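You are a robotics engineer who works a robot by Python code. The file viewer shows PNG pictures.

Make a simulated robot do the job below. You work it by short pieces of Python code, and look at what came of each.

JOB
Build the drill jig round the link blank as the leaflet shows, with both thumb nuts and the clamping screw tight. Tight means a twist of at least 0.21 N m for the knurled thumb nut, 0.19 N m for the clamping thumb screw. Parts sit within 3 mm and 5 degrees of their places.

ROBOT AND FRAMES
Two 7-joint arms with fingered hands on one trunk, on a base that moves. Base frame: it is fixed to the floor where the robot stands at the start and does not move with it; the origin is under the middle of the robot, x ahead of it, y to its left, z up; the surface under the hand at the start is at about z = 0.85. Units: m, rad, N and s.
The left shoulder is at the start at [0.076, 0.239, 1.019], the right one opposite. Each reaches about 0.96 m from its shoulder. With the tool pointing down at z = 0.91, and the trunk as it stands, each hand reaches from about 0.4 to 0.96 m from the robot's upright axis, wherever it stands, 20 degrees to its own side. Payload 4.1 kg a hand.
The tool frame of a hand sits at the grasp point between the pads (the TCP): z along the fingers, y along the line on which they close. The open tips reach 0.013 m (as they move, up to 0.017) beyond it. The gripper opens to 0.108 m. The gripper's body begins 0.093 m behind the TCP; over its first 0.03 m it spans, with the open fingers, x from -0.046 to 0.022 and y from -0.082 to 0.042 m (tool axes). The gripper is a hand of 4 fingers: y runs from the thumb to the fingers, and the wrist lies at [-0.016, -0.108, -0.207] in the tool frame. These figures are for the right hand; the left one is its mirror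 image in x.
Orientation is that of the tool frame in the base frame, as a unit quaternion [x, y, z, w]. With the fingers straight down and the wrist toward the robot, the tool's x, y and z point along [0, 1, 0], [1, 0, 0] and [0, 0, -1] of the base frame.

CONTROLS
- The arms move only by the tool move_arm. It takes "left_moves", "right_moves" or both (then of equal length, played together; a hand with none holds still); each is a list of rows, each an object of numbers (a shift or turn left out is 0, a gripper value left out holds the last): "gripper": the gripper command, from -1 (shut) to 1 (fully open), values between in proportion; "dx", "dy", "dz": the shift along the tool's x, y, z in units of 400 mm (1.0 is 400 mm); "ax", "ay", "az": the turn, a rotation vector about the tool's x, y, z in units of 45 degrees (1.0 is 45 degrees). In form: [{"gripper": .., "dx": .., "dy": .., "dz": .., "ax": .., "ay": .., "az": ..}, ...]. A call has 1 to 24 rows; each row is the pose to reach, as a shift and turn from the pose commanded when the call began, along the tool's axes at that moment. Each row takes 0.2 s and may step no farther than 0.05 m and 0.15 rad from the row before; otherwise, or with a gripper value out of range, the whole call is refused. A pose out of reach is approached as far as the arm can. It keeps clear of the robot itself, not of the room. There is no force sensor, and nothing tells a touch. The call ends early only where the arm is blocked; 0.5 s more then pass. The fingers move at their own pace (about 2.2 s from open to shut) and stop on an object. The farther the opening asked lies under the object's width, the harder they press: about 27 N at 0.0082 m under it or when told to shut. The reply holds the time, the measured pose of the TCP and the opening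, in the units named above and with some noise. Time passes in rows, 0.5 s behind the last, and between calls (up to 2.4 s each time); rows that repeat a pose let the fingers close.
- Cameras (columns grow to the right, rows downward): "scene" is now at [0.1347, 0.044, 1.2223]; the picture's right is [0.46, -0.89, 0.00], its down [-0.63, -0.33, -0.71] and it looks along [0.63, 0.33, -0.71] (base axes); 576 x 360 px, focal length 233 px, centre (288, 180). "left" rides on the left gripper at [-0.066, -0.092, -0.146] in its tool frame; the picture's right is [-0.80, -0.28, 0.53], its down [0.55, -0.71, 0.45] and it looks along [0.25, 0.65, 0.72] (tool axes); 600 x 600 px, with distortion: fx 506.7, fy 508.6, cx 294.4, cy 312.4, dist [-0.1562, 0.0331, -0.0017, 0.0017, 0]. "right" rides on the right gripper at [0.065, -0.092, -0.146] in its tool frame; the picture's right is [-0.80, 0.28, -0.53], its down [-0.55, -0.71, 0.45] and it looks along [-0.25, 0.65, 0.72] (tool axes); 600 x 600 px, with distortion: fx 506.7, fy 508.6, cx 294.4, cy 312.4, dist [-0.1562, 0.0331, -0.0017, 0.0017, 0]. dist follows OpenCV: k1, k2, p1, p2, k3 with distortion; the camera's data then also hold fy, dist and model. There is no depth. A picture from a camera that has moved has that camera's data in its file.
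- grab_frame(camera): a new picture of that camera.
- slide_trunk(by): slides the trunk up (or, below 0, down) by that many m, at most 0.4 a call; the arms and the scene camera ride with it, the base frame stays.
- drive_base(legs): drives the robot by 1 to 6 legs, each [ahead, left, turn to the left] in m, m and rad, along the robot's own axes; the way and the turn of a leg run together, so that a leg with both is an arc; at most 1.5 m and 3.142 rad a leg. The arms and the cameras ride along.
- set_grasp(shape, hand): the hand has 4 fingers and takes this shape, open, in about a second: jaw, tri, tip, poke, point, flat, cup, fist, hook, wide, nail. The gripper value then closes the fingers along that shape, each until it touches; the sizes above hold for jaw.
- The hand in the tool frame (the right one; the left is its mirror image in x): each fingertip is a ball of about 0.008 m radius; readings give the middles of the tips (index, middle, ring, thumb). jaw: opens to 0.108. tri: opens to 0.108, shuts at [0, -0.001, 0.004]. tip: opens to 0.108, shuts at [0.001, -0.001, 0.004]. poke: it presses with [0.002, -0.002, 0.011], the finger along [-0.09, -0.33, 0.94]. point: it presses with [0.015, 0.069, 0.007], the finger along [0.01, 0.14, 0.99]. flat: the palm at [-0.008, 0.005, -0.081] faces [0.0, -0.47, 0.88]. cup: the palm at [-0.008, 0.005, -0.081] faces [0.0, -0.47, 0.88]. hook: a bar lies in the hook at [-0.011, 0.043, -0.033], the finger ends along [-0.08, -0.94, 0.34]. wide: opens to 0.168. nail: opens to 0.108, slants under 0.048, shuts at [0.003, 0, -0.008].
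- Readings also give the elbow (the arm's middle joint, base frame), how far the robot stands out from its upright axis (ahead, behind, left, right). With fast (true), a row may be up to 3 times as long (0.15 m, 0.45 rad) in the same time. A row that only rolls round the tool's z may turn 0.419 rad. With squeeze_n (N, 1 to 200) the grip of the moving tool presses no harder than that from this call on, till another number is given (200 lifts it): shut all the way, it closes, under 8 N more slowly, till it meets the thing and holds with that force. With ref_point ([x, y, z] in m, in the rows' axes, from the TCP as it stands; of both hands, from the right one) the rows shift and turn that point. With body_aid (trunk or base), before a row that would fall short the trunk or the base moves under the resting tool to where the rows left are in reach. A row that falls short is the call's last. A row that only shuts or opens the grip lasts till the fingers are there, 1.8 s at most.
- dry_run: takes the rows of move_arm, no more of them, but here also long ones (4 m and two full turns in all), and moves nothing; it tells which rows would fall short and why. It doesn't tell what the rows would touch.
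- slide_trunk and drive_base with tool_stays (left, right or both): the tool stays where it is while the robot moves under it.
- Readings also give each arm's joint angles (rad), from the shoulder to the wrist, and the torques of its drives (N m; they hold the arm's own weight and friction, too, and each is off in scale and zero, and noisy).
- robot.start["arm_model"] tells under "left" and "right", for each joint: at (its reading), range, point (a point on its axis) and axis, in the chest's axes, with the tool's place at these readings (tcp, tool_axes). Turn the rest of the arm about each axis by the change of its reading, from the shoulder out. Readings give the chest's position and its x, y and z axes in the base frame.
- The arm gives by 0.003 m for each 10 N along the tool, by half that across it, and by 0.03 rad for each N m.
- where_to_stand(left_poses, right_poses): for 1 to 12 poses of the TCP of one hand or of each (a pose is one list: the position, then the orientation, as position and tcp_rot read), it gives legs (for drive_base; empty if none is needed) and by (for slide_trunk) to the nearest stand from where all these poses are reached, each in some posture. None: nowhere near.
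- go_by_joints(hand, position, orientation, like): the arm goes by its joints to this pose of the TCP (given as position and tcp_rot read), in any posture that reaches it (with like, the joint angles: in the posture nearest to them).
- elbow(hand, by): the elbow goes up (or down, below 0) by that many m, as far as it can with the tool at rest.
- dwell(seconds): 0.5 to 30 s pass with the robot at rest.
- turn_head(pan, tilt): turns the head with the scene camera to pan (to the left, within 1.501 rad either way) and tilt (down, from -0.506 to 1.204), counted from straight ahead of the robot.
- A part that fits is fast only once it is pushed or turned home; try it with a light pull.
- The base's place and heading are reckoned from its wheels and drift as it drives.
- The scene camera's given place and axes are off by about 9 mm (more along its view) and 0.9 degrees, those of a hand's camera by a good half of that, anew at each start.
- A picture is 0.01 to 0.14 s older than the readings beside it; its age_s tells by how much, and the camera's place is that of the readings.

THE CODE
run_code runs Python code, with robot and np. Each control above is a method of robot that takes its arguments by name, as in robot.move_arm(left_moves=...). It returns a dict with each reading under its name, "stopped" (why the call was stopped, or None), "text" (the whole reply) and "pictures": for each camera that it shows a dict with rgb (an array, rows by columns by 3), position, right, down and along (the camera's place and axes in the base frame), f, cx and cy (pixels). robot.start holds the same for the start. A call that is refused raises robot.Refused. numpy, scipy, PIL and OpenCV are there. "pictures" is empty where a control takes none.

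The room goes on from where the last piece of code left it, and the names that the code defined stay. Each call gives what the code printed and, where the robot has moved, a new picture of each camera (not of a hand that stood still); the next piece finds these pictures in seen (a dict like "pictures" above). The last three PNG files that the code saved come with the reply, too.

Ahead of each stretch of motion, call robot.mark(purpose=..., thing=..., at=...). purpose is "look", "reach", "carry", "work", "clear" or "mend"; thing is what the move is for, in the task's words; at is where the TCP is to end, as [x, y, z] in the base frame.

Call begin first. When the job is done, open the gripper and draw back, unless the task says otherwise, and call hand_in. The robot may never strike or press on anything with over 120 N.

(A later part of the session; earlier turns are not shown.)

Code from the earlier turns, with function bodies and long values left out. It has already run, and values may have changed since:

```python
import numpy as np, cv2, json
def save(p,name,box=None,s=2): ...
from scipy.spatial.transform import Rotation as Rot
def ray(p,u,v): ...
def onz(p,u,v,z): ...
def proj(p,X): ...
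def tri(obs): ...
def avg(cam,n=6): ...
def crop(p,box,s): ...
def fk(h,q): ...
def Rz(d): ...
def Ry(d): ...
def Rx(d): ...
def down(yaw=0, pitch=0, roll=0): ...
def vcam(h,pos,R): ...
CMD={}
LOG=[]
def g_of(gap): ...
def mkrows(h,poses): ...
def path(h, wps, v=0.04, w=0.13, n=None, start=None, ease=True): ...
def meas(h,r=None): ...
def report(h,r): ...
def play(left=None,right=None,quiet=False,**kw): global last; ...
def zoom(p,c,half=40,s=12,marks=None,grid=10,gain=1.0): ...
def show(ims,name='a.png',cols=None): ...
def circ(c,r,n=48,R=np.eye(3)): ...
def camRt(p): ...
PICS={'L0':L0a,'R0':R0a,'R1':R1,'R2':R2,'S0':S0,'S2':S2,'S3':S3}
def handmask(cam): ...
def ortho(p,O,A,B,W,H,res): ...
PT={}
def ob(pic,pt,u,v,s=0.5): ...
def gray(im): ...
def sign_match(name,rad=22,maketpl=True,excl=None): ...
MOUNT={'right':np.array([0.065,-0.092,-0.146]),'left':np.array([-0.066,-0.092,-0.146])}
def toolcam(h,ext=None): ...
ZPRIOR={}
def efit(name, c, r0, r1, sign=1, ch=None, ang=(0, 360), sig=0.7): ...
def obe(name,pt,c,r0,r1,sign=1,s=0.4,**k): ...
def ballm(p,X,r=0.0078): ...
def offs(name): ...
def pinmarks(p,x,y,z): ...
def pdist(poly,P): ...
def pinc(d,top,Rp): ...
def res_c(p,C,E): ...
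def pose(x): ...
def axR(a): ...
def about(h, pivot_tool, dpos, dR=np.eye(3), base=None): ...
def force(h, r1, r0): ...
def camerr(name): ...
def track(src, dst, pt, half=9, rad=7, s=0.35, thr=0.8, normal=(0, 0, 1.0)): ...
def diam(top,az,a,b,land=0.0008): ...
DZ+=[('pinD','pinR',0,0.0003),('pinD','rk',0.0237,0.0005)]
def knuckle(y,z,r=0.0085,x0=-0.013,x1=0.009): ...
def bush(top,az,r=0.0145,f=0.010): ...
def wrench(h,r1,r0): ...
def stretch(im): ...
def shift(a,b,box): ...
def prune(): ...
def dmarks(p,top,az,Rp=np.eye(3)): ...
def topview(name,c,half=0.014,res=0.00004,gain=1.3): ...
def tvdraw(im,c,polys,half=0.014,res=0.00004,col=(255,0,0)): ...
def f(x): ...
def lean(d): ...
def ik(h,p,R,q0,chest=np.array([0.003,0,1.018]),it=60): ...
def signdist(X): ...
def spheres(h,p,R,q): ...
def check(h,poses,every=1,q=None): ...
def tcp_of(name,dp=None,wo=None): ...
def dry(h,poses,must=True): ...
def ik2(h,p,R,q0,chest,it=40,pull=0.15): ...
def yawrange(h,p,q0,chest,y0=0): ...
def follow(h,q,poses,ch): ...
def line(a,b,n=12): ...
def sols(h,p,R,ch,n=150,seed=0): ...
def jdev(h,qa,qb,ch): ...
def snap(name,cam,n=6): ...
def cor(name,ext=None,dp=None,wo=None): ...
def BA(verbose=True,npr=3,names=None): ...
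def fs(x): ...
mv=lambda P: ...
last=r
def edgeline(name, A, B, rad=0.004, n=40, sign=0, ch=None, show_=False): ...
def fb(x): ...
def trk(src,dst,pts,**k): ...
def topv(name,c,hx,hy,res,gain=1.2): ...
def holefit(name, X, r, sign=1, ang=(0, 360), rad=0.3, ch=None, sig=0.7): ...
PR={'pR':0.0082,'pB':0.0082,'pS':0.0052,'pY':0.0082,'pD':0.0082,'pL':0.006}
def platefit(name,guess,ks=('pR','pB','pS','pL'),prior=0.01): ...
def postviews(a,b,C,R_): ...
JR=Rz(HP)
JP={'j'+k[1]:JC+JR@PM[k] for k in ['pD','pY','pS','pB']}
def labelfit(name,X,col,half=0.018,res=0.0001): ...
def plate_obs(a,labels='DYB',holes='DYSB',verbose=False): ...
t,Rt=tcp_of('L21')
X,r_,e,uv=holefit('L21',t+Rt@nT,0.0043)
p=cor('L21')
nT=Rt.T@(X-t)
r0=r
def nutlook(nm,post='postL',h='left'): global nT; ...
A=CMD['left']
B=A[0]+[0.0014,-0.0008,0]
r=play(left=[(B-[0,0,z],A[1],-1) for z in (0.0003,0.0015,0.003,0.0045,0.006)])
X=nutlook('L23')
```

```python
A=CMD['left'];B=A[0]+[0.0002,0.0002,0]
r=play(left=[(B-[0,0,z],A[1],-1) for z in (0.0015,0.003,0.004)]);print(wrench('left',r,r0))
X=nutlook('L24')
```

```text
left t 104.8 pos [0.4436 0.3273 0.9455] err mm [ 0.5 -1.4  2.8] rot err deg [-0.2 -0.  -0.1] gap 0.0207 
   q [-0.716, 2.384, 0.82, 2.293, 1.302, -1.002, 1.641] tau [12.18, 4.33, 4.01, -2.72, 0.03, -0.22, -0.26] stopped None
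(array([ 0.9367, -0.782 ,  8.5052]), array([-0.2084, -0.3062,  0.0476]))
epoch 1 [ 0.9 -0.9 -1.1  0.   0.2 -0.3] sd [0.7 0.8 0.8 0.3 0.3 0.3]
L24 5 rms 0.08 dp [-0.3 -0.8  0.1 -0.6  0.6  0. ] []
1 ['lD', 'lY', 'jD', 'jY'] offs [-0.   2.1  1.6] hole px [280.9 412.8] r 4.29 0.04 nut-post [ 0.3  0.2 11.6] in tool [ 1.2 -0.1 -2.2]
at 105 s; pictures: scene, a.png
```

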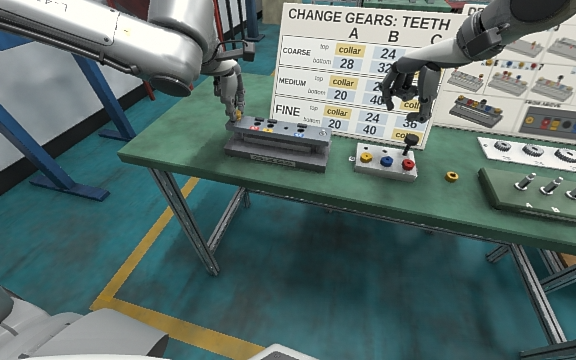

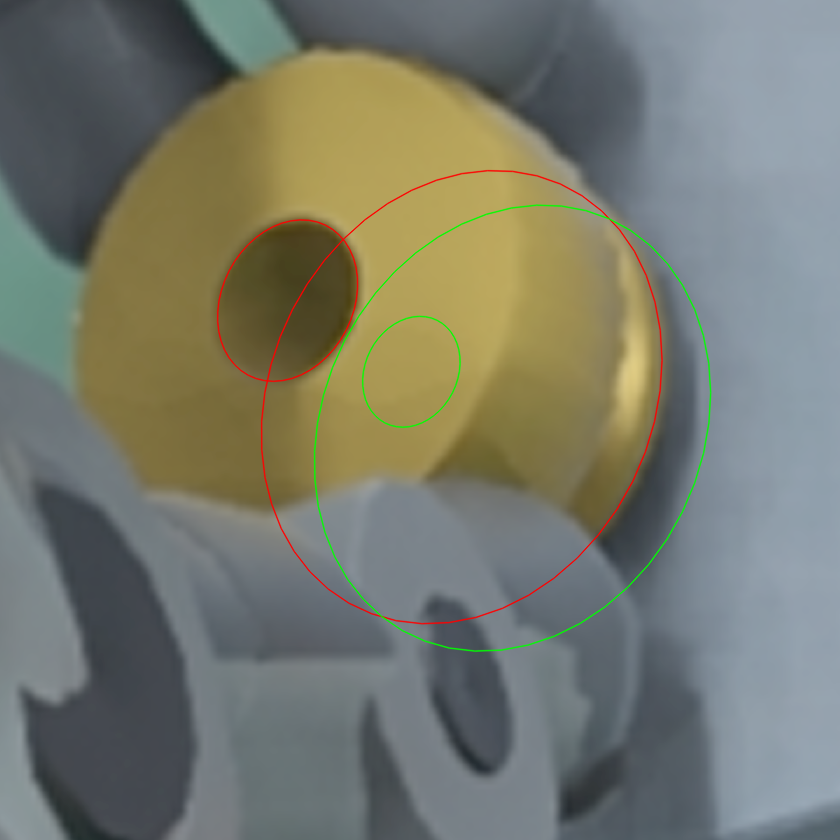

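```python
nT=np.array([0.001,-0.0003,-0.0022])
A=CMD['left'];PV=A[0]+A[1]@nT+[0,0,0.0007]
def stroke(pv,y0,y1,g,step=14,dz=0,piv=None,offf=None,ease=True):
    piv=nT if piv is None else piv
    n=max(1,int(np.ceil(abs(y1-y0)/step)))+(1 if ease else 0)
    sp=np.ones(n)
    if ease and n>2: sp[0]=sp[-1]=0.5
    u=np.cumsum(sp)/sp.sum();out=[]
    for x in u:
        y=y0+(y1-y0)*x;R_=down(y);out.append((pv+[0,0,dz*x]-R_@piv+(offf(y) if offf else 0),R_,g))
    return out
P=stroke(PV,15,-118,-1,dz=-0.0005)
dry('left',P)
q=np.array(last['left_joint angles']);ch=np.array(last['chest position'])
for p_,R_,g_ in P:
    q,e=ik2('left',p_,R_,q,ch);pts=fk('left',q)[2]+ch;cam=p_+R_@MOUNT['left'];print(np.round(q,2),round(e*1e3,1),np.round(pts[3],2),np.round(pts[5],2),np.round(signdist(np.array([pts[5],cam,(pts[3]+pts[5])/2])),3))
```

```text
every row is in reach
[-0.72  2.36  0.79  2.29  1.29 -0.92  1.52] 0.0 [0.09 0.55 1.25] [0.33 0.33 1.15] [0.346 0.289 0.498]
[-0.7   2.32  0.76  2.27  1.35 -0.77  1.23] 0.0 [0.08 0.56 1.24] [0.34 0.35 1.15] [0.347 0.303 0.506]
[-0.69  2.29  0.74  2.23  1.51 -0.65  0.88] 0.0 [0.07 0.56 1.24] [0.34 0.38 1.15] [0.345 0.313 0.509]
[-0.7   2.29  0.78  2.16  1.8  -0.59  0.42] 0.0 [0.07 0.56 1.24] [0.36 0.4  1.15] [0.34  0.319 0.507]
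[-0.79  2.29  0.9   2.05  2.12 -0.64 -0.06] 0.1 [0.08 0.57 1.23] [0.38 0.42 1.15] [0.331 0.321 0.498]
[-0.91  2.31  1.03  1.93  2.36 -0.76 -0.48] 0.1 [0.09 0.56 1.22] [0.4  0.43 1.15] [0.319 0.321 0.484]
[-1.    2.34  1.12  1.8   2.53 -0.91 -0.81] 0.1 [0.11 0.56 1.22] [0.42 0.44 1.15] [0.304 0.317 0.467]
[-1.06  2.4   1.18  1.68  2.64 -1.07 -1.09] 0.1 [0.13 0.55 1.21] [0.45 0.44 1.15] [0.286 0.31  0.446]
[-1.11  2.46  1.22  1.57  2.71 -1.24 -1.32] 0.1 [0.15 0.53 1.21] [0.47 0.43 1.15] [0.265 0.299 0.423]
[-1.15  2.53  1.25  1.47  2.73 -1.4  -1.52] 0.1 [0.17 0.52 1.21] [0.5  0.42 1.15] [0.243 0.285 0.4  ]
[-1.15  2.57  1.24  1.42  2.75 -1.48 -1.63] 0.8 [0.18 0.5  1.21] [0.51 0.42 1.15] [0.232 0.277 0.389]
at 105 s; pictures: scene
```

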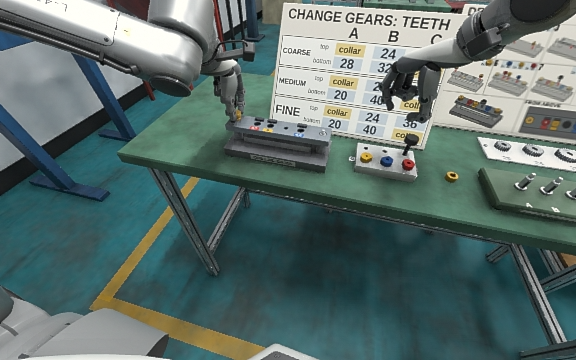

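```python
robot.mark(purpose='work',thing='knurled thumb nut',at=PV.tolist())
P=stroke(PV,15,-110,-1,step=13,dz=-0.0005)
try: r=play(left=P)
except robot.Refused as ex:
    print(ex);P=stroke(PV,15,-110,-1,step=8.3,dz=-0.0005);r=play(left=P)
print(wrench('left',r,r0),r['left_fingertips'])
snap('L25','left');snap('S26','scene');snap('R40','right')
print(sign_match('S26'),sign_match('R40'),plate_obs('R40'),plate_obs('L25',verbose=1));trk('R38','R40',['bY','bB','bR','baseBR','postR'],half=7,rad=5)
save(PICS['L25'],'a.png');save(PICS['S26'],'b.png',(190,80,340,180),8)
```

```text
left t 107.5 pos [0.4414 0.3285 0.9453] err mm [-0.1 -1.2  2.4] rot err deg [-0.1 -0.1  0.1] gap 0.021 
   q [-1.171, 2.498, 1.314, 1.508, 2.695, -1.389, -1.457] tau [19.52, -1.06, 6.71, -2.11, 0.32, -0.39, 0.19] stopped None
(array([18.8025, -0.3548, -1.5989]), array([ 0.7868,  2.898 , -1.4109])) [[-0.01, 0.015, 0.0034], [0.0097, 0.0173, 0.0037], [0.0269, -0.0045, -0.0711], [0.0013, -0.0202, 0.0025]]
L25 D [1.9 3.7 0. ] 7.02 0.4
L25 Y [-0.6  0.7  0. ] 8.04 2.17
L25 S [-0.3  2.3  0. ] 6.09 0.64
L25 B [-2.3  1.8  0. ] 7.59 1.06
15 8 ['lY', 'lB', 'jY', 'jS', 'jB'] []
at 108 s; pictures: scene, left, a.png, b.png
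```

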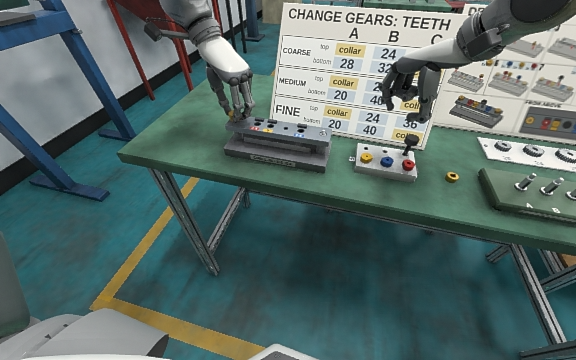

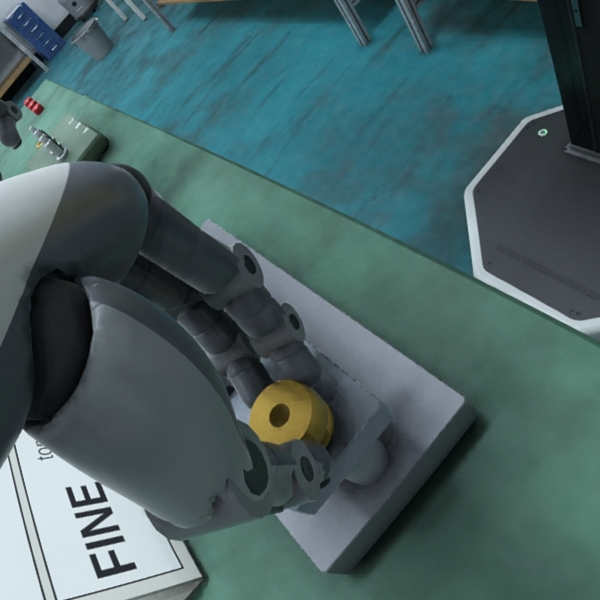

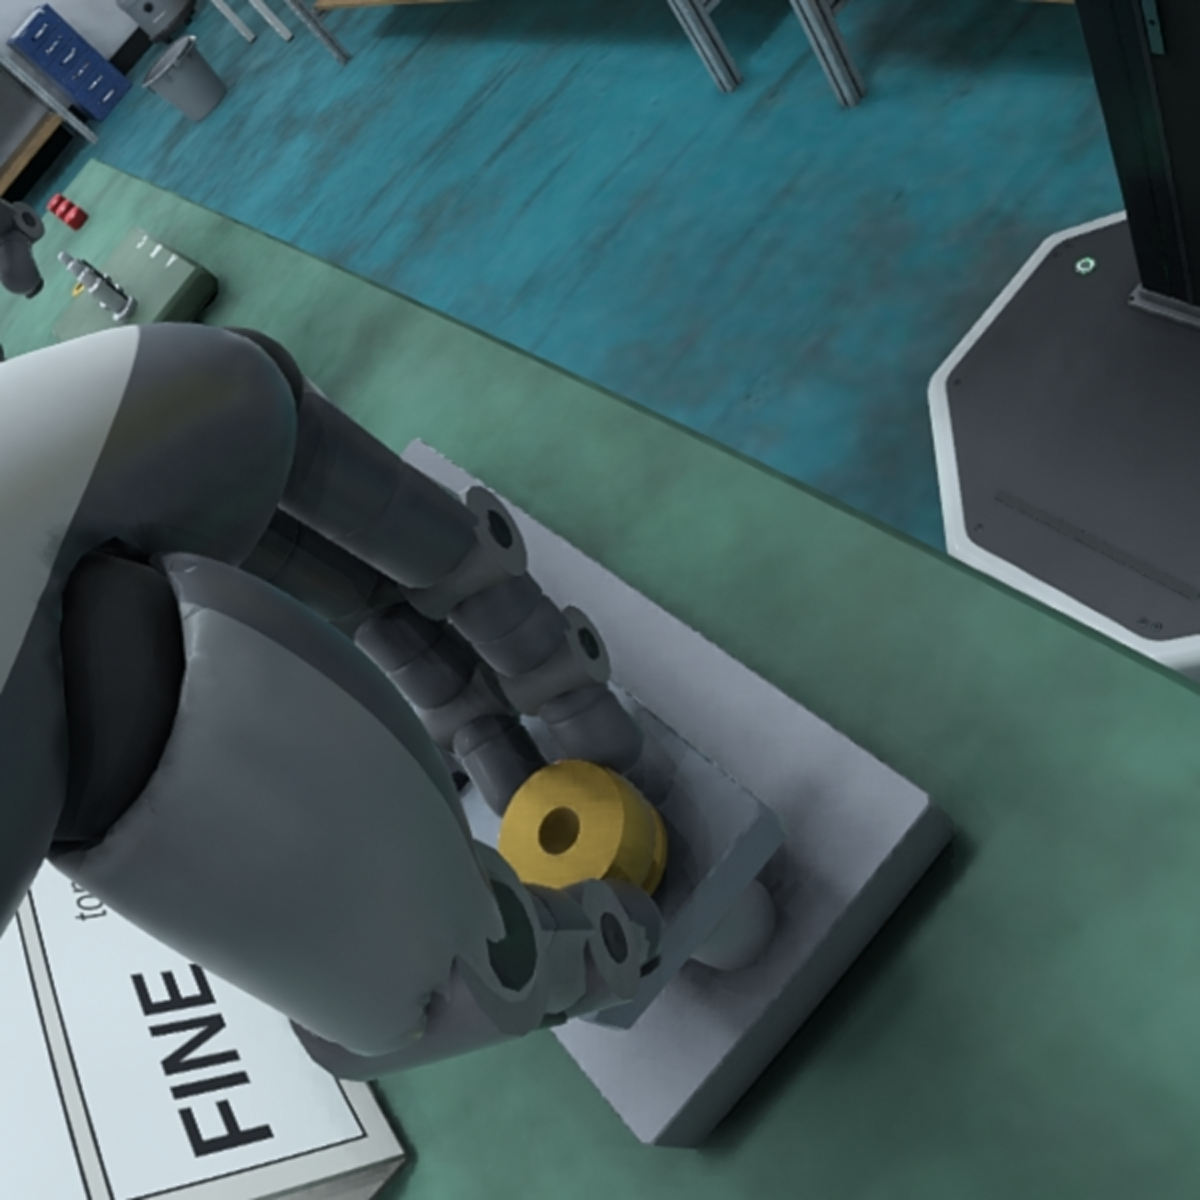

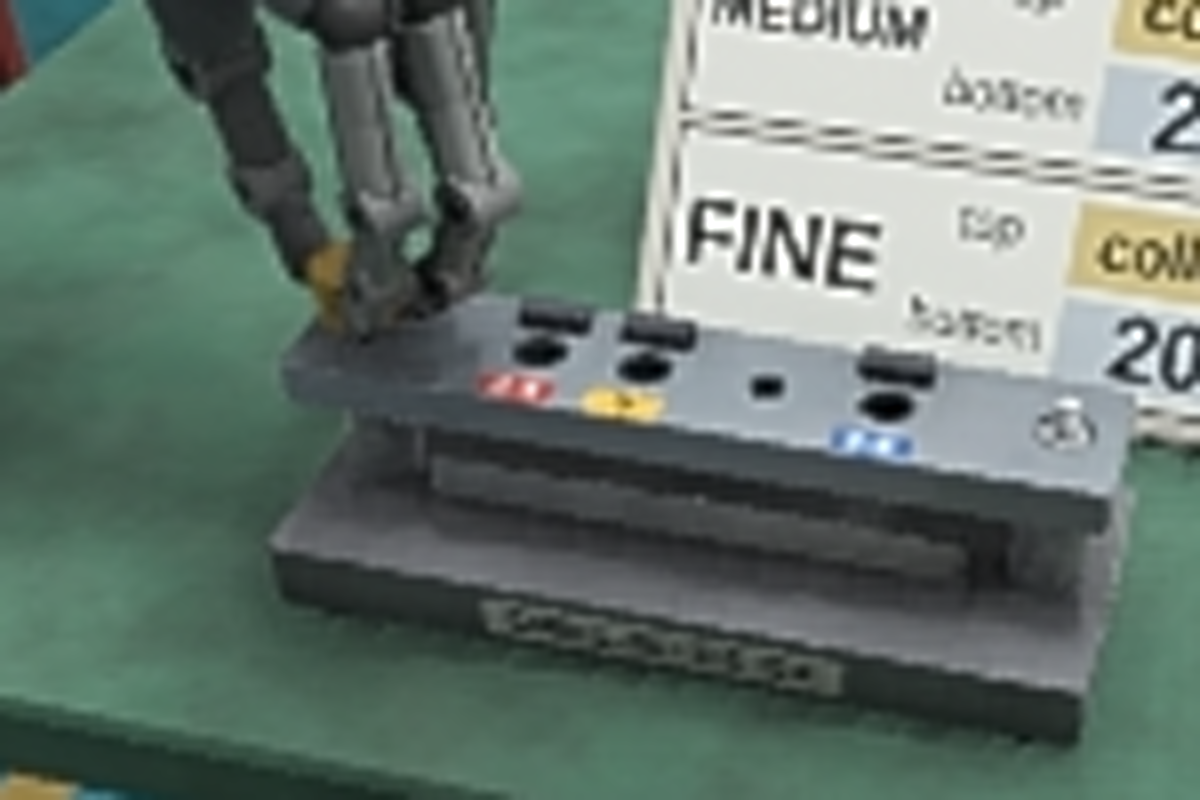

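```python
go=g_of(0.04);A=CMD['left']
PV=PV+[0,0,0.0018]
P=[(A[0]+[0,0,0.0015],A[1],go)]+stroke(PV,-110,68,go,step=20)
dry('left',P)
r=play(left=P);print(r['left_fingertips'])
snap('L26','left');print(sign_match('L26'),plate_obs('L26',verbose=1))
save(PICS['L26'],'a.png')
```

```text
every row is in reach
left t 110.6 pos [0.4433 0.329  0.9458] err mm [-0.3 -0.5  0.6] rot err deg [-0.2 -0.1 -0.3] gap 0.0421 
   q [-1.134, 2.555, 1.379, 2.122, 1.548, -1.749, 2.402] tau [19.51, -2.77, 7.47, -3.98, -1.18, -0.28, -0.03] stopped None
[[-0.009, 0.028, 0.0037], [0.01, 0.0284, 0.0034], [0.0267, -0.0063, -0.0602], [0.0019, -0.0293, 0.0028]]
L26 D [ 0.  -0.5  0. ] 8.49 0.1
0 ['jD']
at 111 s; pictures: scene, left, a.png
```

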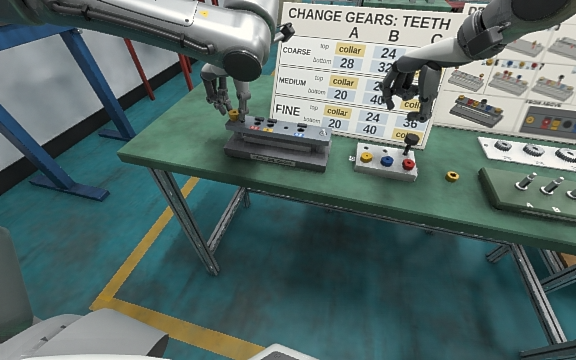

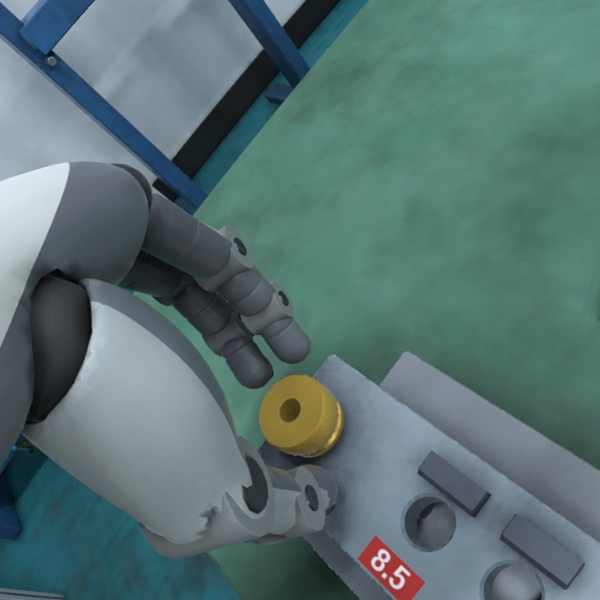

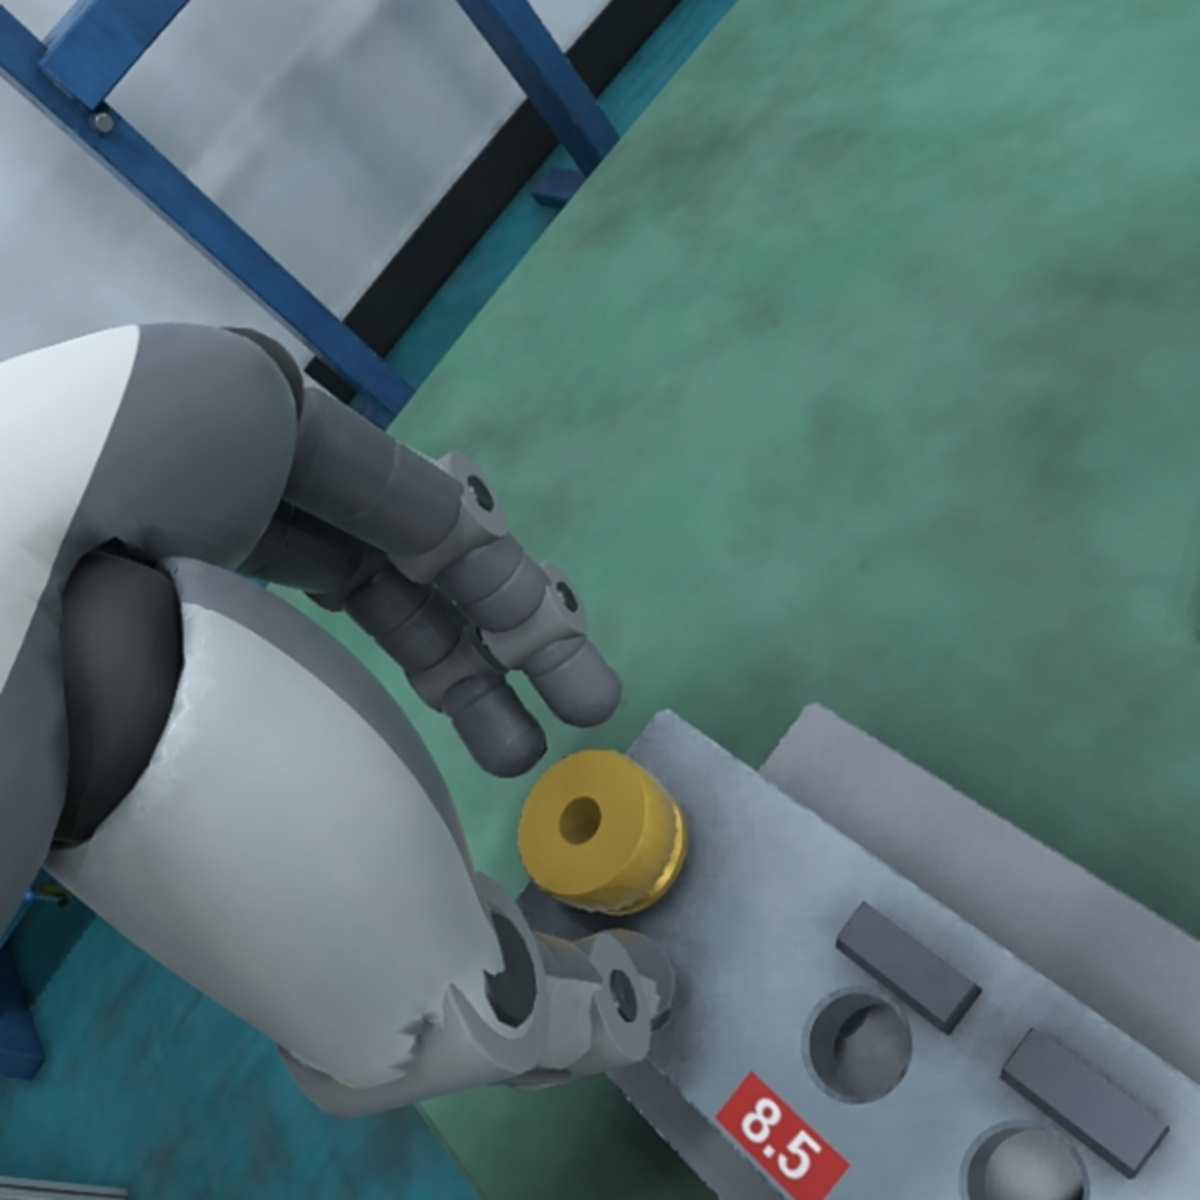

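```python
o=labelfit('L26',PT['lD'],'D');print(o,PT['lD']);ob('L26','lD',*proj(cor('L26'),o[0]).ravel(),0.4)
BA(npr=1,names=[])
def nutheight(nm,post='postL',z0=0.011):
    p=cor(nm);t,Rt=tcp_of(nm);X=PT[post]+[0,0,z0]
    for i in range(2):
        Y,r_,e,uv=holefit(nm,X,0.0043,rad=0.45 if i==0 else 0.25);o,d=ray(p,*uv);s_=((PT[post]-o)[:2]@d[:2])/(d[:2]@d[:2]);X=o+d*s_
    print(nm,'px',np.round(uv,1),'r',round(r_*1e3,2),round(e,2),'nut-post',np.round((X-PT[post])*1e3,1),'in tool',np.round(Rt.T@(X-t)*1e3,1),'offs',np.round(offs(nm)*1e3,1));return X
for nm in ['L24','L26']: X=nutheight(nm)
p=cor('L26');show([zoom(p,(305,420),50,9,[proj(p,circ(X,0.0042)),proj(p,circ(X,0.0133)),proj(p,circ(X-[0,0,0.0165],0.0125)),(proj(p,circ(PT['postL']-[0,0,0.0095],0.0125)),(0,255,0))],gain=1.3,grid=0),zoom(p,(305,420),50,9,gain=1.3,grid=0)])
```

```text
(array([0.4253, 0.2722, 0.9227]), 211.89000000000001) [0.4254 0.2721 0.9227]
epoch 1 [ 0.9 -0.9 -1.1  0.1  0.2 -0.3] sd [0.7 0.8 0.7 0.3 0.3 0.3]
L26 2 rms 0.55 dp [-0.  -0.1 -0.3  0.  -0.   0.1] []
L24 px [280.9 412.8] r 4.28 0.04 nut-post [ 0.1 -0.1 12. ] in tool [ 1.1 -0.4 -2.6] offs [-0.   2.1  1.6]
L26 px [289.5 409.7] r 4.31 0.01 nut-post [ 0.1  0.  11.7] in tool [-1.8 -0.2 -1.1] offs [2.7 1.  2.9]
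at 111 s; pictures: a.png
```

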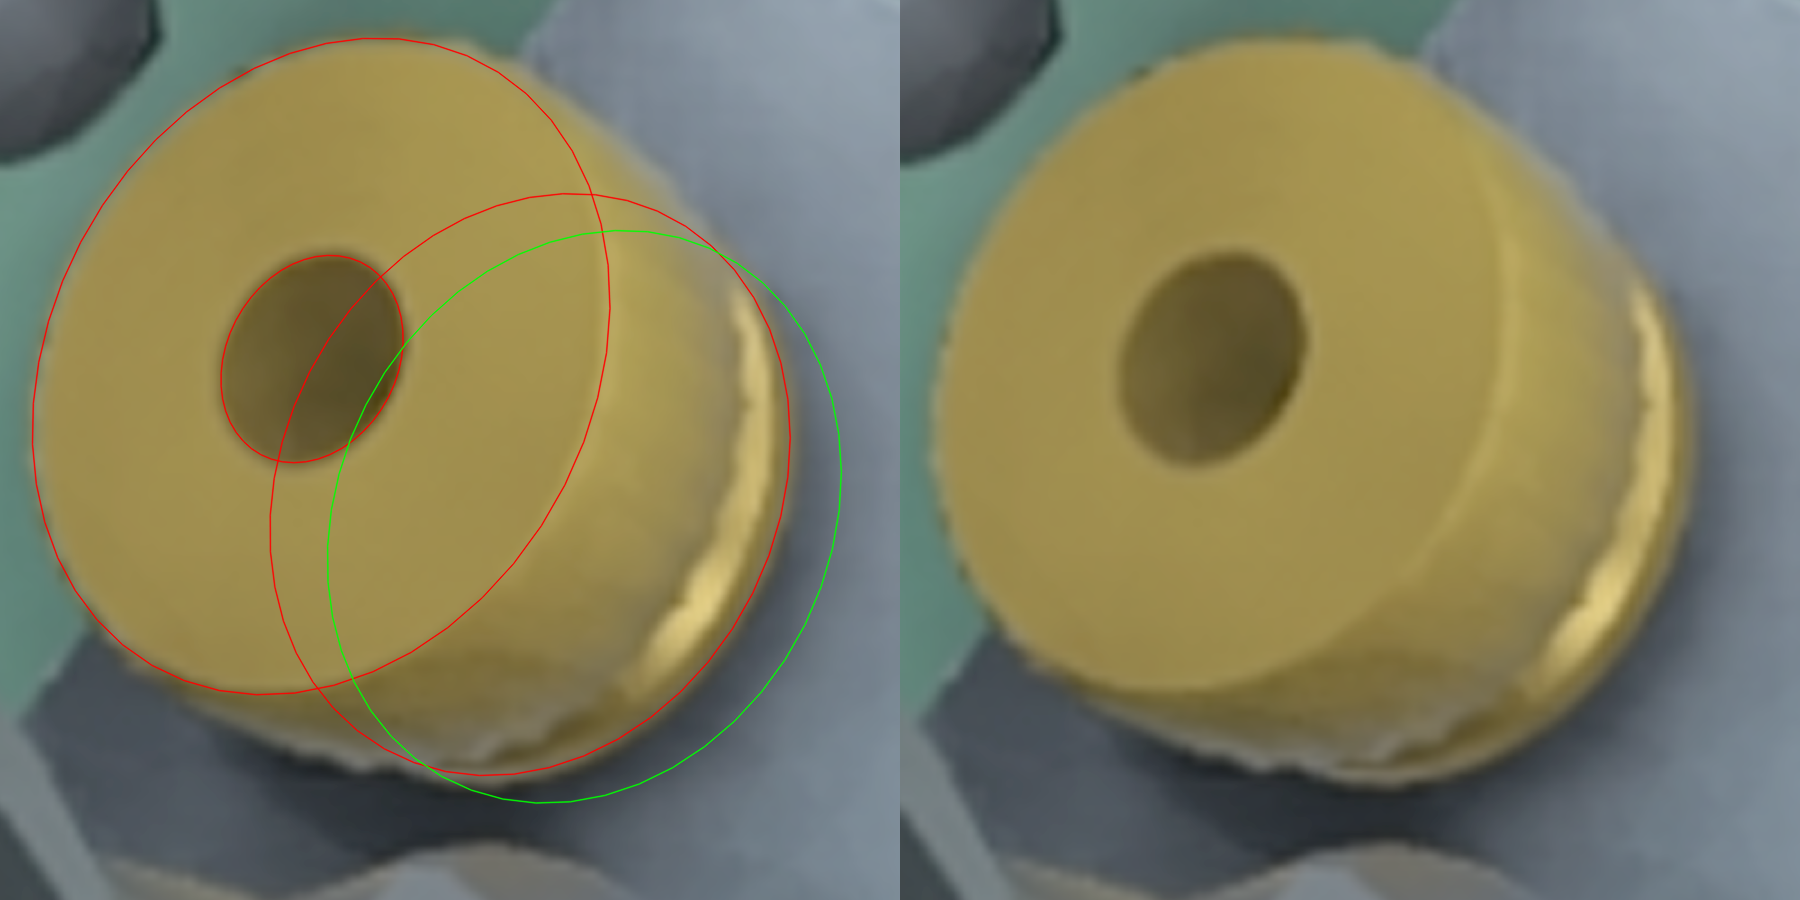

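```python
EX=np.array([0.0026,-0.0008,-0.0017])
offf=lambda y:np.interp(y,[-110,15,68],[0,0,1])*EX
NL=27
def Lname():
    global NL
    NL+=1;return 'L%d'%(NL-1)
def at_yaw(pv,y,g): R_=down(y);return (pv-R_@nT+offf(y),R_,g)
def look68():
    nm=Lname();snap(nm,'left');p=cor(nm)
    o=labelfit(nm,PT['lD'],'D');ob(nm,'lD',*proj(p,o[0]).ravel(),0.3)
    Y,r_,e,uv=holefit(nm,PT['jD'],0.0082,rad=0.2)
    BA(verbose=False);return nm
def cycle(sq=12,dz=-0.0006,y1=-110,first=False):
    global PV
    P=([at_yaw(PV,68,go)] if first else [])+[at_yaw(PV,68,-1)]+stroke(PV,68,y1,-1,step=15,dz=dz,offf=offf)
    r=play(left=P,squeeze_n=sq,quiet=True);ra=r
    if r['stopped']: return None
    PV=PV+[0,0,dz]
    print('end: err',np.round((meas('left',r)[0]-CMD['left'][0])*1e3,1),'rot',np.round(np.degrees(Rot.from_matrix(meas('left',r)[1]@CMD['left'][1].T).as_rotvec()),1),'tau',r['left_joint torques'],'tips',np.round(np.array(r['left_fingertips'])[[0,1,3]]*1e3,1).tolist())
    ENDS.append(r)
    r=play(left=[at_yaw(PV,y1,go)]+stroke(PV,y1,68,go,step=21,offf=offf),quiet=True)
    if r['stopped']: return None
    return look68()
ENDS=[]
nm=cycle(first=True);X=nutheight(nm);print(last['time_s'],last['left_joint angles'])
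show([ENDS[-1]['pictures']['left']['rgb'],PICS[nm]['rgb']])
```

```text
end: err [ 2.2 -0.4  0.9] rot [  0.1   0.5 177.7] tau [20.43, -1.95, 8.07, -3.46, -1.29, -0.22, -0.03] tips [[-9.0, 28.0, 3.7], [10.0, 28.4, 3.4], [1.9, -29.3, 2.8]]
L27 px [290.8 411.2] r 4.34 0.02 nut-post [-0.1 -0.  11.4] in tool [-2.1 -1.1 -1.2] offs [ 5.5 -0.7  1. ]
111.5 [-1.15, 2.557, 1.395, 2.114, 1.557, -1.768, 2.417]
Traceback (most recent call last):
  File "code128", line 27, in <module>
    show([ENDS[-1]['pictures']['left']['rgb'],PICS[nm]['rgb']])
          ~~~~~~~~~~~~~~~~~~~~^^^^^^^^
KeyError: 'left'
at 111 s; pictures: scene
```

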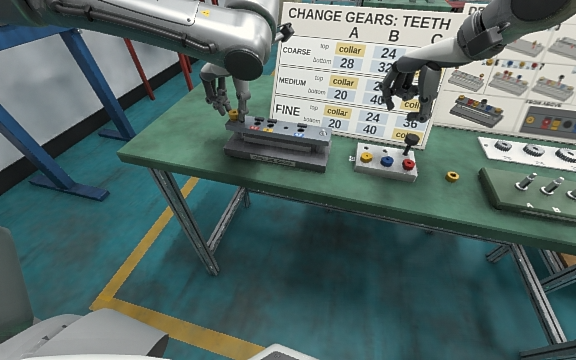

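```python
for L in LOG[-3:]:
    r=L['r'];print({k:r.get(k) for k in ['time_s','stopped','cut short','left_position','left_tcp_rot','left_finger_gap','left_joint angles']});print(r['text'][:600]);print()
```

```text
{'time_s': 110.6, 'stopped': None, 'cut short': None, 'left_position': [0.4433, 0.329, 0.9458], 'left_tcp_rot': [0.193, 0.981, -0.002, 0.001], 'left_finger_gap': 0.0421, 'left_joint angles': [-1.134, 2.555, 1.379, 2.122, 1.548, -1.749, 2.402]}
time_s: 110.6
left_position: [0.4433, 0.329, 0.9458]
left_tcp_rot: [0.193, 0.981, -0.002, 0.001]
left_finger_gap: 0.0421
left_shape: tri
left_fingertips: [[-0.009, 0.028, 0.0037], [0.01, 0.0284, 0.0034], [0.0267, -0.0063, -0.0602], [0.0019, -0.0293, 0.0028]]
left_joint angles: [-1.134, 2.555, 1.379, 2.122, 1.548, -1.749, 2.402]
left_joint torques: [19.51, -2.77, 7.47, -3.98, -1.18, -0.28, -0.03]
left_elbow: [0.1775, 0.5045, 1.2122]
right_position: [0.4764, -0.023, 0.9851]
right_tcp_rot: [0.343, 0.939, -0.001, 0.002]
right_finger_gap: 0.0321
right_shape: nail
right_fingertips: [[0.0009, 0.0227,

{'time_s': 110.8, 'stopped': None, 'cut short': None, 'left_position': [0.4437, 0.3293, 0.9455], 'left_tcp_rot': [0.193, 0.981, -0.003, 0.0], 'left_finger_gap': 0.0421, 'left_joint angles': [-1.134, 2.555, 1.379, 2.122, 1.548, -1.749, 2.398]}
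time_s: 110.8
left_position: [0.4437, 0.3293, 0.9455]
left_tcp_rot: [0.193, 0.981, -0.003, 0.0]
left_finger_gap: 0.0421
left_shape: tri
left_fingertips: [[-0.009, 0.028, 0.0037], [0.01, 0.0284, 0.0034], [0.0267, -0.0063, -0.0602], [0.0019, -0.0293, 0.0028]]
left_joint angles: [-1.134, 2.555, 1.379, 2.122, 1.548, -1.749, 2.398]
left_joint torques: [20.43, -1.95, 8.07, -3.46, -1.29, -0.22, -0.03]
left_elbow: [0.1757, 0.5071, 1.211]
left hand out of reach, approached as far as the arm can: row 1 (row 1: joint 1, 2 at its end (1 is at the shoulder); short by 0.004 m and 0.0 rad)
right_position: [0

{'time_s': 111.5, 'stopped': None, 'cut short': None, 'left_position': [0.4412, 0.3298, 0.9447], 'left_tcp_rot': [0.18, 0.984, -0.003, -0.001], 'left_finger_gap': 0.0421, 'left_joint angles': [-1.15, 2.557, 1.395, 2.114, 1.557, -1.768, 2.417]}
time_s: 111.5
left_position: [0.4412, 0.3298, 0.9447]
left_tcp_rot: [0.18, 0.984, -0.003, -0.001]
left_finger_gap: 0.0421
left_shape: tri
left_fingertips: [[-0.009, 0.028, 0.0037], [0.01, 0.0284, 0.0034], [0.0267, -0.0063, -0.0602], [0.0019, -0.0293, 0.0028]]
left_joint angles: [-1.15, 2.557, 1.395, 2.114, 1.557, -1.768, 2.417]
left_joint torques: [21.04, -3.39, 8.52, -3.43, -1.43, -0.24, -0.02]
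left_elbow: [0.1793, 0.5124, 1.2112]
left hand out of reach, approached as far as the arm can: row 2 (row 2: joint 1, 2 at its end (1 is at the shoulder); short by 0.001 m and 0.157 rad)
right_position
at 111 s; pictures: none, as the robot has not moved
```

```python
import re,ast
def tips_at(h,d):
    t=robot.dry_run(**{h+'_moves':[dict(dx=d[0]/0.4,dy=d[1]/0.4,dz=d[2]/0.4)]})['text']
    m=re.search(h+r' fingertips at the last pose.*?: (\[\[.*?\]\])',t);return np.array(ast.literal_eval(m.group(1)))
def getcmd(h):
    rng=np.random.default_rng(0);D=rng.uniform(-0.5,0.5,(10,3));D=np.vstack([D,-D]);Y=np.array([tips_at(h,d) for d in D])
    M=Y.mean(1);Rm=np.linalg.lstsq(np.c_[D,np.ones(len(D))],M,rcond=None)[0];U,_,V=np.linalg.svd(Rm[:3].T);R_=U@V
    p_=(M-D@R_.T).mean(0)-R_@np.array(last[h+'_fingertips']).mean(0);return p_,R_
for h in ['left','right']:
    p_,R_=getcmd(h);print(h,p_,'reading',meas(h)[0],'my cmd',CMD[h][0],'rot vs reading',np.degrees(Rot.from_matrix(R_@meas(h)[1].T).as_rotvec()),np.degrees(np.arctan2(R_[1,1],R_[0,1])))
print(at_yaw(PV+[0,0,0.0006],68,go)[0],LOG[-3]['cmd']['left'][0])
```

```text
left [0.4416 0.3301 0.9447] reading [0.4412 0.3298 0.9447] my cmd [0.4462 0.3287 0.9429] rot vs reading [-0.1052 -0.3368 -0.1772] 69.0882204634392
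right [ 0.4769 -0.0219  0.9853] reading [ 0.477  -0.0229  0.9845] my cmd [ 0.4785 -0.0202  0.9836] rot vs reading [ 0.0916 -0.1285 -0.0478] 49.81909872055199
[0.4462 0.3287 0.9435] [0.4436 0.3295 0.9452]
at 111 s; pictures: scene
```

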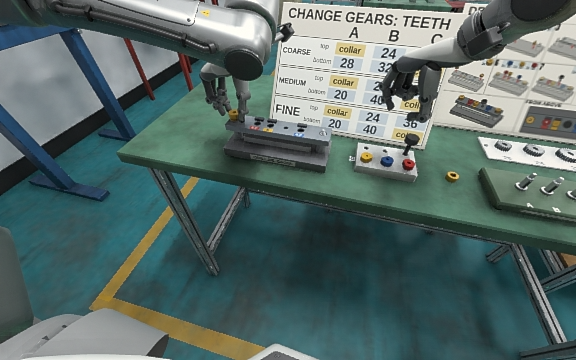

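```python
CMD['left']=[*getcmd('left'),go];CMD['right']=[*getcmd('right'),CMD['right'][2]]
def play(left=None,right=None,quiet=False,**kw):
    global last
    seq={h:list(s) for h,s in (('left',left),('right',right)) if s}
    N=max(len(s) for s in seq.values())
    for s in seq.values(): s+= [s[-1]]*(N-len(s))
    k=int(np.ceil(N/24));m=int(np.ceil(N/k))
    for i in range(0,N,m):
        r=robot.move_arm(**{h+'_moves':mkrows(h,s[i:i+m]) for h,s in seq.items()},**kw)
        last=r
        for h,s in seq.items():
            e=s[i:i+m][-1];CMD[h]=[np.array(e[0]),e[1],e[2]]
        short=[l for l in r['text'].split('\n') if 'out of reach' in l]
        if short or r['stopped']:
            for h in seq: CMD[h]=[*getcmd(h),CMD[h][2]]
        LOG.append(dict(r=r,cmd={h:list(CMD[h]) for h in CMD}))
        if short or r['stopped']:
            print(r['text']);raise RuntimeError('call ended early')
    if not quiet:
        for h in seq: report(h,r)
    return r
PV=PV+[0,0,0.0006];EX=np.array([0.0015,-0.0008,-0.0014]);Y0=55;Y1=-105
offf=lambda y:np.interp(y,[-110,15,55],[0,0,1])*EX
P=[at_yaw(PV,62,go),at_yaw(PV,Y0,go)]
dry('left',P+stroke(PV,Y0,Y1,-1,offf=offf,dz=-0.004))
r=play(left=P);nm=look68();X=nutheight(nm)
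```

```text
every row is in reach
left t 112.3 pos [0.4457 0.3292 0.9442] err mm [0.6 0.7 0.4] rot err deg [ 0.2  0.2 -0.3] gap 0.0421 
   q [-1.059, 2.513, 1.269, 2.183, 1.461, -1.595, 2.22] tau [19.73, -2.31, 8.03, -3.63, -1.45, -0.27, 0.13] stopped None
L28 px [281.4 413.4] r 4.33 0.02 nut-post [ 0.2  0.  12.1] in tool [ 0.9 -0.8 -2.7] offs [1.3 0.7 2.7]
at 112 s; pictures: scene, left
```

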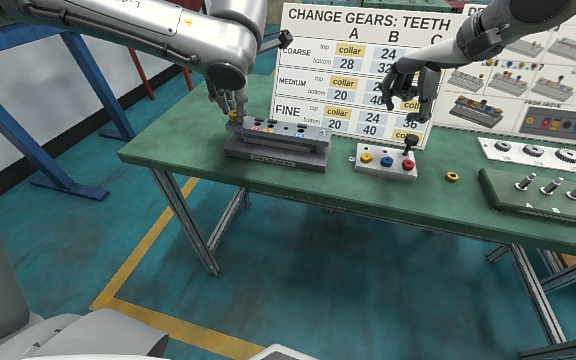

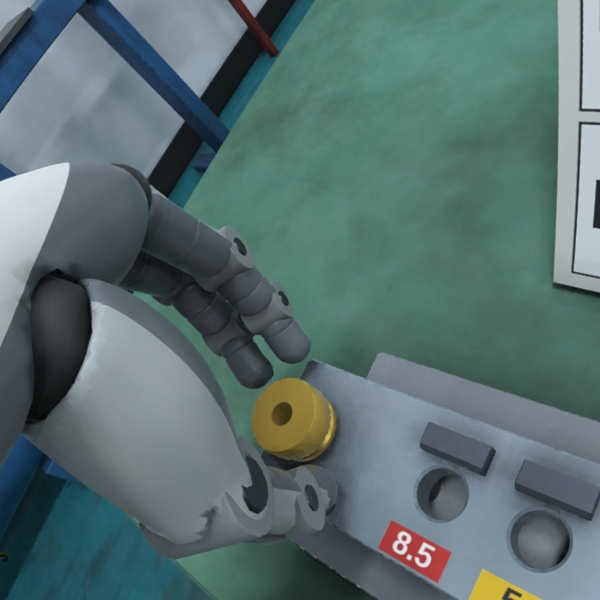

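```python
def look55():
    nm=Lname();snap(nm,'left');p=cor(nm)
    o=labelfit(nm,PT['lD'],'D');ob(nm,'lD',*proj(p,o[0]).ravel(),0.25)
    for k in ['jD','jY']:
        Y,r_,e,uv=holefit(nm,PT[k]+o[0]-PT['lD'],0.0082,rad=0.15)
        if e<0.15: ob(nm,k+'55',*uv,0.3)
    BA(verbose=False);return nm
for k in ['jD','jY']:
    Y,r_,e,uv=holefit('L28',PT[k],0.0082,rad=0.15);ob('L28',k+'55',*uv,0.3);PT[k+'55']=Y;ZPRIOR[k+'55']=(0.9218,0.0003);print(r_,e)
def cycle(sq=12,dz=-0.0005):
    global PV
    P=[at_yaw(PV,Y0,-1)]+stroke(PV,Y0,Y1,-1,step=15,dz=dz,offf=offf)
    r=play(left=P,squeeze_n=sq,quiet=True)
    PV=PV+[0,0,dz]
    print('end: err',np.round((meas('left',r)[0]-CMD['left'][0])*1e3,1),'rot',np.round(np.degrees(Rot.from_matrix(meas('left',r)[1]@CMD['left'][1].T).as_rotvec()),1),'tau',r['left_joint torques'],'tips',np.round(np.array(r['left_fingertips'])[[0,1,3]]*1e3,1).tolist())
    ENDS.append(r)
    r=play(left=[at_yaw(PV,Y1,go)]+stroke(PV,Y1,Y0,go,step=21,offf=offf),quiet=True)
    return look55()
ENDS=[]
nm=cycle();X=nutheight(nm);X=nutheight('L28');print(last['time_s'],last['left_joint angles'])
show([ENDS[-1]['pictures']['left']['rgb'],PICS[nm]['rgb']])
```

```text
0.008506398275473207 0.12265680898209362
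0.008182582321714336 0.0378617965759772
end: err [1.6 0.  1.4] rot [-0.2 -0.3 -0.3] tau [22.97, -3.86, 7.8, -4.63, 0.02, -0.64, 0.31] tips [[-10.3, 15.3, 4.8], [10.1, 17.3, 4.3], [0.3, -18.3, 2.5]]
L29 px [279.4 416.2] r 4.31 0.03 nut-post [ 0.2  0.  11. ] in tool [ 1.4 -1.9 -3.8] offs [0.2 0.1 4.3]
L28 px [281.4 413.4] r 4.32 0.03 nut-post [ 0.1  0.  11.9] in tool [ 0.8 -0.8 -2.8] offs [1.4 0.7 3.1]
119.7 [-0.862, 2.56, 1.037, 2.185, 1.525, -1.456, 2.238]
Traceback (most recent call last):
  File "code132", line 22, in <module>
    show([ENDS[-1]['pictures']['left']['rgb'],PICS[nm]['rgb']])
          ~~~~~~~~~~~~~~~~~~~~^^^^^^^^
KeyError: 'left'
at 120 s; pictures: scene
```

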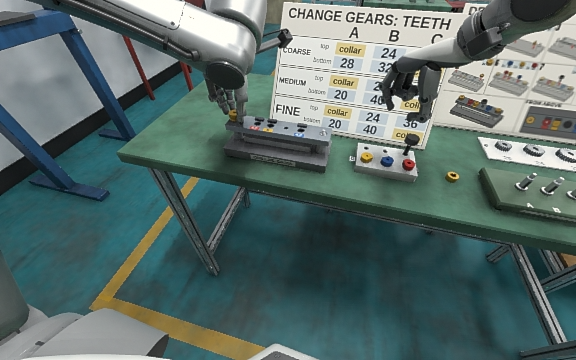

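```python
def adapt(nm,X,gain=0.6):
    global EX,PV
    t,Rt=tcp_of(nm);e=X-(t+Rt@np.array([0.001,-0.0004,-0.002]))   # hand should move by e
    EX=EX+np.r_[gain*e[:2],0];PV=PV+[0,0,0.7*e[2]];print('   adapt',np.round(e*1e3,1),'EX',np.round(EX*1e3,1),'PV',PV)
EX[2]=-0.0007;PV=PV-[0,0,0.0004]
X=nutheight('L29');adapt('L29',X)
for i in range(2):
    nm=cycle();X=nutheight(nm,z0=X[2]-PT['postL'][2]-0.0007);adapt(nm,X);print(last['time_s'],last['left_joint angles'])
ims=[]
for a in ['L28','L29','L30','L31']:
    p=cor(a);u=proj(p,PT['postL']).ravel();ims.append(zoom(p,u,50,5,[(proj(p,circ(PT['postL']-[0,0,0.0095],0.0125)),(0,255,0))],gain=1.3,grid=0))
show(ims)
```

```text
L29 px [279.4 416.2] r 4.31 0.03 nut-post [ 0.2  0.  11. ] in tool [ 1.4 -1.9 -3.8] offs [0.2 0.1 4.3]
   adapt [-1.2 -1.   1.8] EX [ 0.8 -1.4 -0.7] PV [0.4426 0.3296 0.9478]
end: err [ 1.8 -0.4 -0.2] rot [-0.2  0.  -0.2] tau [21.95, -3.8, 6.47, -4.01, -0.07, -1.33, 0.48] tips [[-10.1, 16.3, 5.3], [10.4, 17.2, 3.7], [1.2, -19.5, 2.1]]
L30 px [282.6 414.3] r 4.29 0.02 nut-post [ 0.   0.  10.3] in tool [ 1.  -0.4 -1.5] offs [0.8 0.5 3.8]
   adapt [-0.  -0.  -0.5] EX [ 0.8 -1.4 -0.7] PV [0.4426 0.3296 0.9469]
126.3 [-0.866, 2.557, 1.049, 2.187, 1.527, -1.464, 2.234]
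end: err [ 1.1  0.8 -0.1] rot [-0.3 -0.3  0.1] tau [23.81, -1.61, 9.37, -3.84, 0.61, -0.09, 0.2] tips [[-8.6, 16.9, 4.4], [9.9, 18.6, 4.2], [0.6, -18.9, 2.6]]
L31 px [284.3 412.5] r 4.29 0.02 nut-post [0.1 0.  9.8] in tool [ 0.2 -0.2 -1.6] offs [1.5 0.1 3.5]
   adapt [ 0.8 -0.4 -0.4] EX [ 1.2 -1.6 -0.7] PV [0.4426 0.3296 0.9461]
133.9 [-0.876, 2.553, 1.056, 2.189, 1.522, -1.471, 2.234]
at 134 s; pictures: scene, a.png
```

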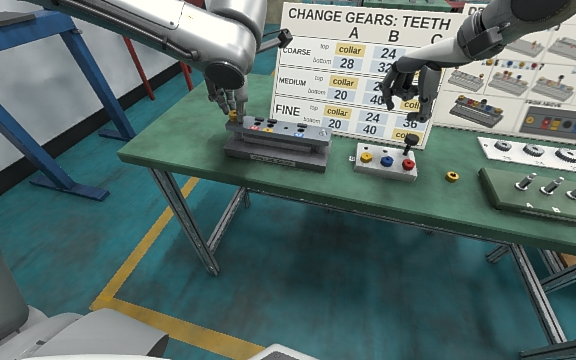

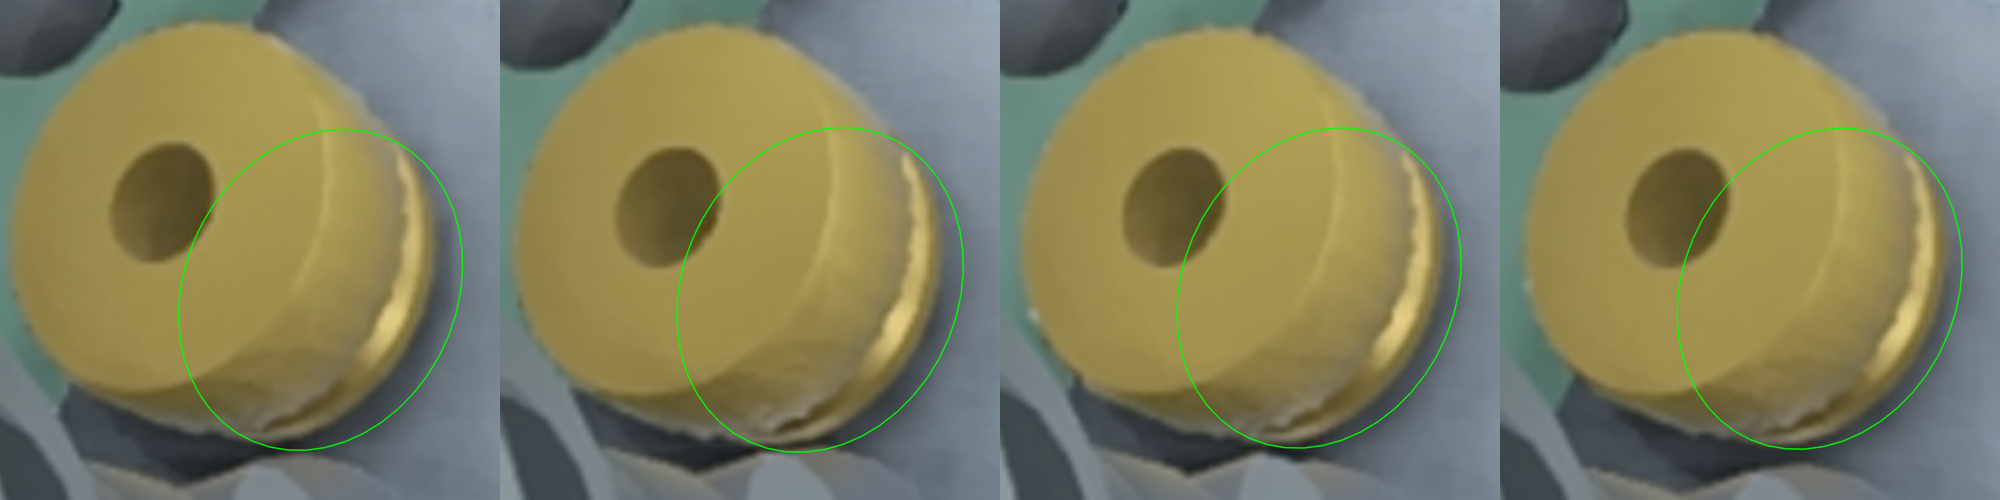

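```python
ENDP=[]
def cycle(sq=12,dz=-0.0006):
    global PV
    P=[at_yaw(PV,Y0,-1)]+stroke(PV,Y0,Y1,-1,step=15,dz=dz,offf=offf)
    r=play(left=P,squeeze_n=sq,quiet=True)
    PV=PV+[0,0,dz]
    print('end: err',np.round((meas('left',r)[0]-CMD['left'][0])*1e3,1),'rot',np.round(np.degrees(Rot.from_matrix(meas('left',r)[1]@CMD['left'][1].T).as_rotvec()),1),'tau',r['left_joint torques'],'tips',np.round(np.array(r['left_fingertips'])[[0,1,3]]*1e3,1).tolist())
    ENDS.append(r);ENDP.append(avg('left',4))
    r=play(left=[at_yaw(PV,Y1,go)]+stroke(PV,Y1,Y0,go,step=21,offf=offf),quiet=True)
    return look55()
for i in range(3):
    z0=X[2]-PT['postL'][2]
    nm=cycle();X=nutheight(nm,z0=z0-0.0006);adapt(nm,X);print(last['time_s'],last['left_joint angles'])
    if X[2]-PT['postL'][2]>z0-0.0002: break
ims=[]
for a in ['L%d'%k for k in range(NL-4,NL)]:
    p=cor(a);u=proj(p,PT['postL']).ravel();ims.append(zoom(p,u,50,5,[(proj(p,circ(PT['postL']-[0,0,0.0095],0.0125)),(0,255,0))],gain=1.3,grid=0))
show(ims+[zoom(p,(290,415),83,3,gain=1.4,grid=0) for p in ENDP],cols=4)
```

```text
end: err [-0.3 -0.7 -0.2] rot [-0.5 -0.2  0.2] tau [21.68, -2.03, 8.06, -4.9, -0.39, -0.01, 0.01] tips [[-10.0, 14.8, 4.3], [10.1, 18.1, 3.8], [0.9, -19.6, 2.6]]
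L32 px [281.9 414.2] r 4.31 0.03 nut-post [0.1 0.  9.6] in tool [ 1.  -0.7 -2.3] offs [ 1.  -0.   3.5]
   adapt [-0.2 -0.3  0.3] EX [ 1.1 -1.8 -0.7] PV [0.4426 0.3296 0.9457]
141.4 [-0.866, 2.559, 1.044, 2.19, 1.522, -1.464, 2.241]
end: err [ 1.4  0.3 -0.7] rot [-0.1 -0.2 -0.2] tau [22.28, -2.35, 7.66, -4.21, -0.08, -0.33, 0.09] tips [[-9.8, 17.1, 3.9], [9.7, 17.3, 4.7], [1.2, -19.6, 3.2]]
L33 px [277.3 412.6] r 4.28 0.03 nut-post [0.2 0.  8.9] in tool [ 2.   0.1 -3.3] offs [0.5 1.1 4.9]
   adapt [-0.5  1.   1.4] EX [ 0.8 -1.2 -0.7] PV [0.4426 0.3296 0.9461]
149.5 [-0.895, 2.557, 1.072, 2.185, 1.515, -1.48, 2.236]
end: err [ 1.8 -1.  -1.4] rot [-0.3  0.  -0.3] tau [21.75, -3.03, 7.97, -3.74, -0.11, -0.35, 0.02] tips [[-10.4, 16.1, 4.6], [10.2, 17.1, 4.0], [0.5, -19.3, 3.1]]
L34 px [282.6 413.9] r 4.28 0.03 nut-post [0.2 0.  8.4] in tool [ 0.9 -0.6 -1.9] offs [0.7 0.5 4.2]
   adapt [ 0.  -0.2 -0.1] EX [ 0.8 -1.3 -0.7] PV [0.4426 0.3296 0.9454]
156.4 [-0.88, 2.555, 1.058, 2.19, 1.517, -1.471, 2.239]
at 156 s; pictures: scene, a.png
```

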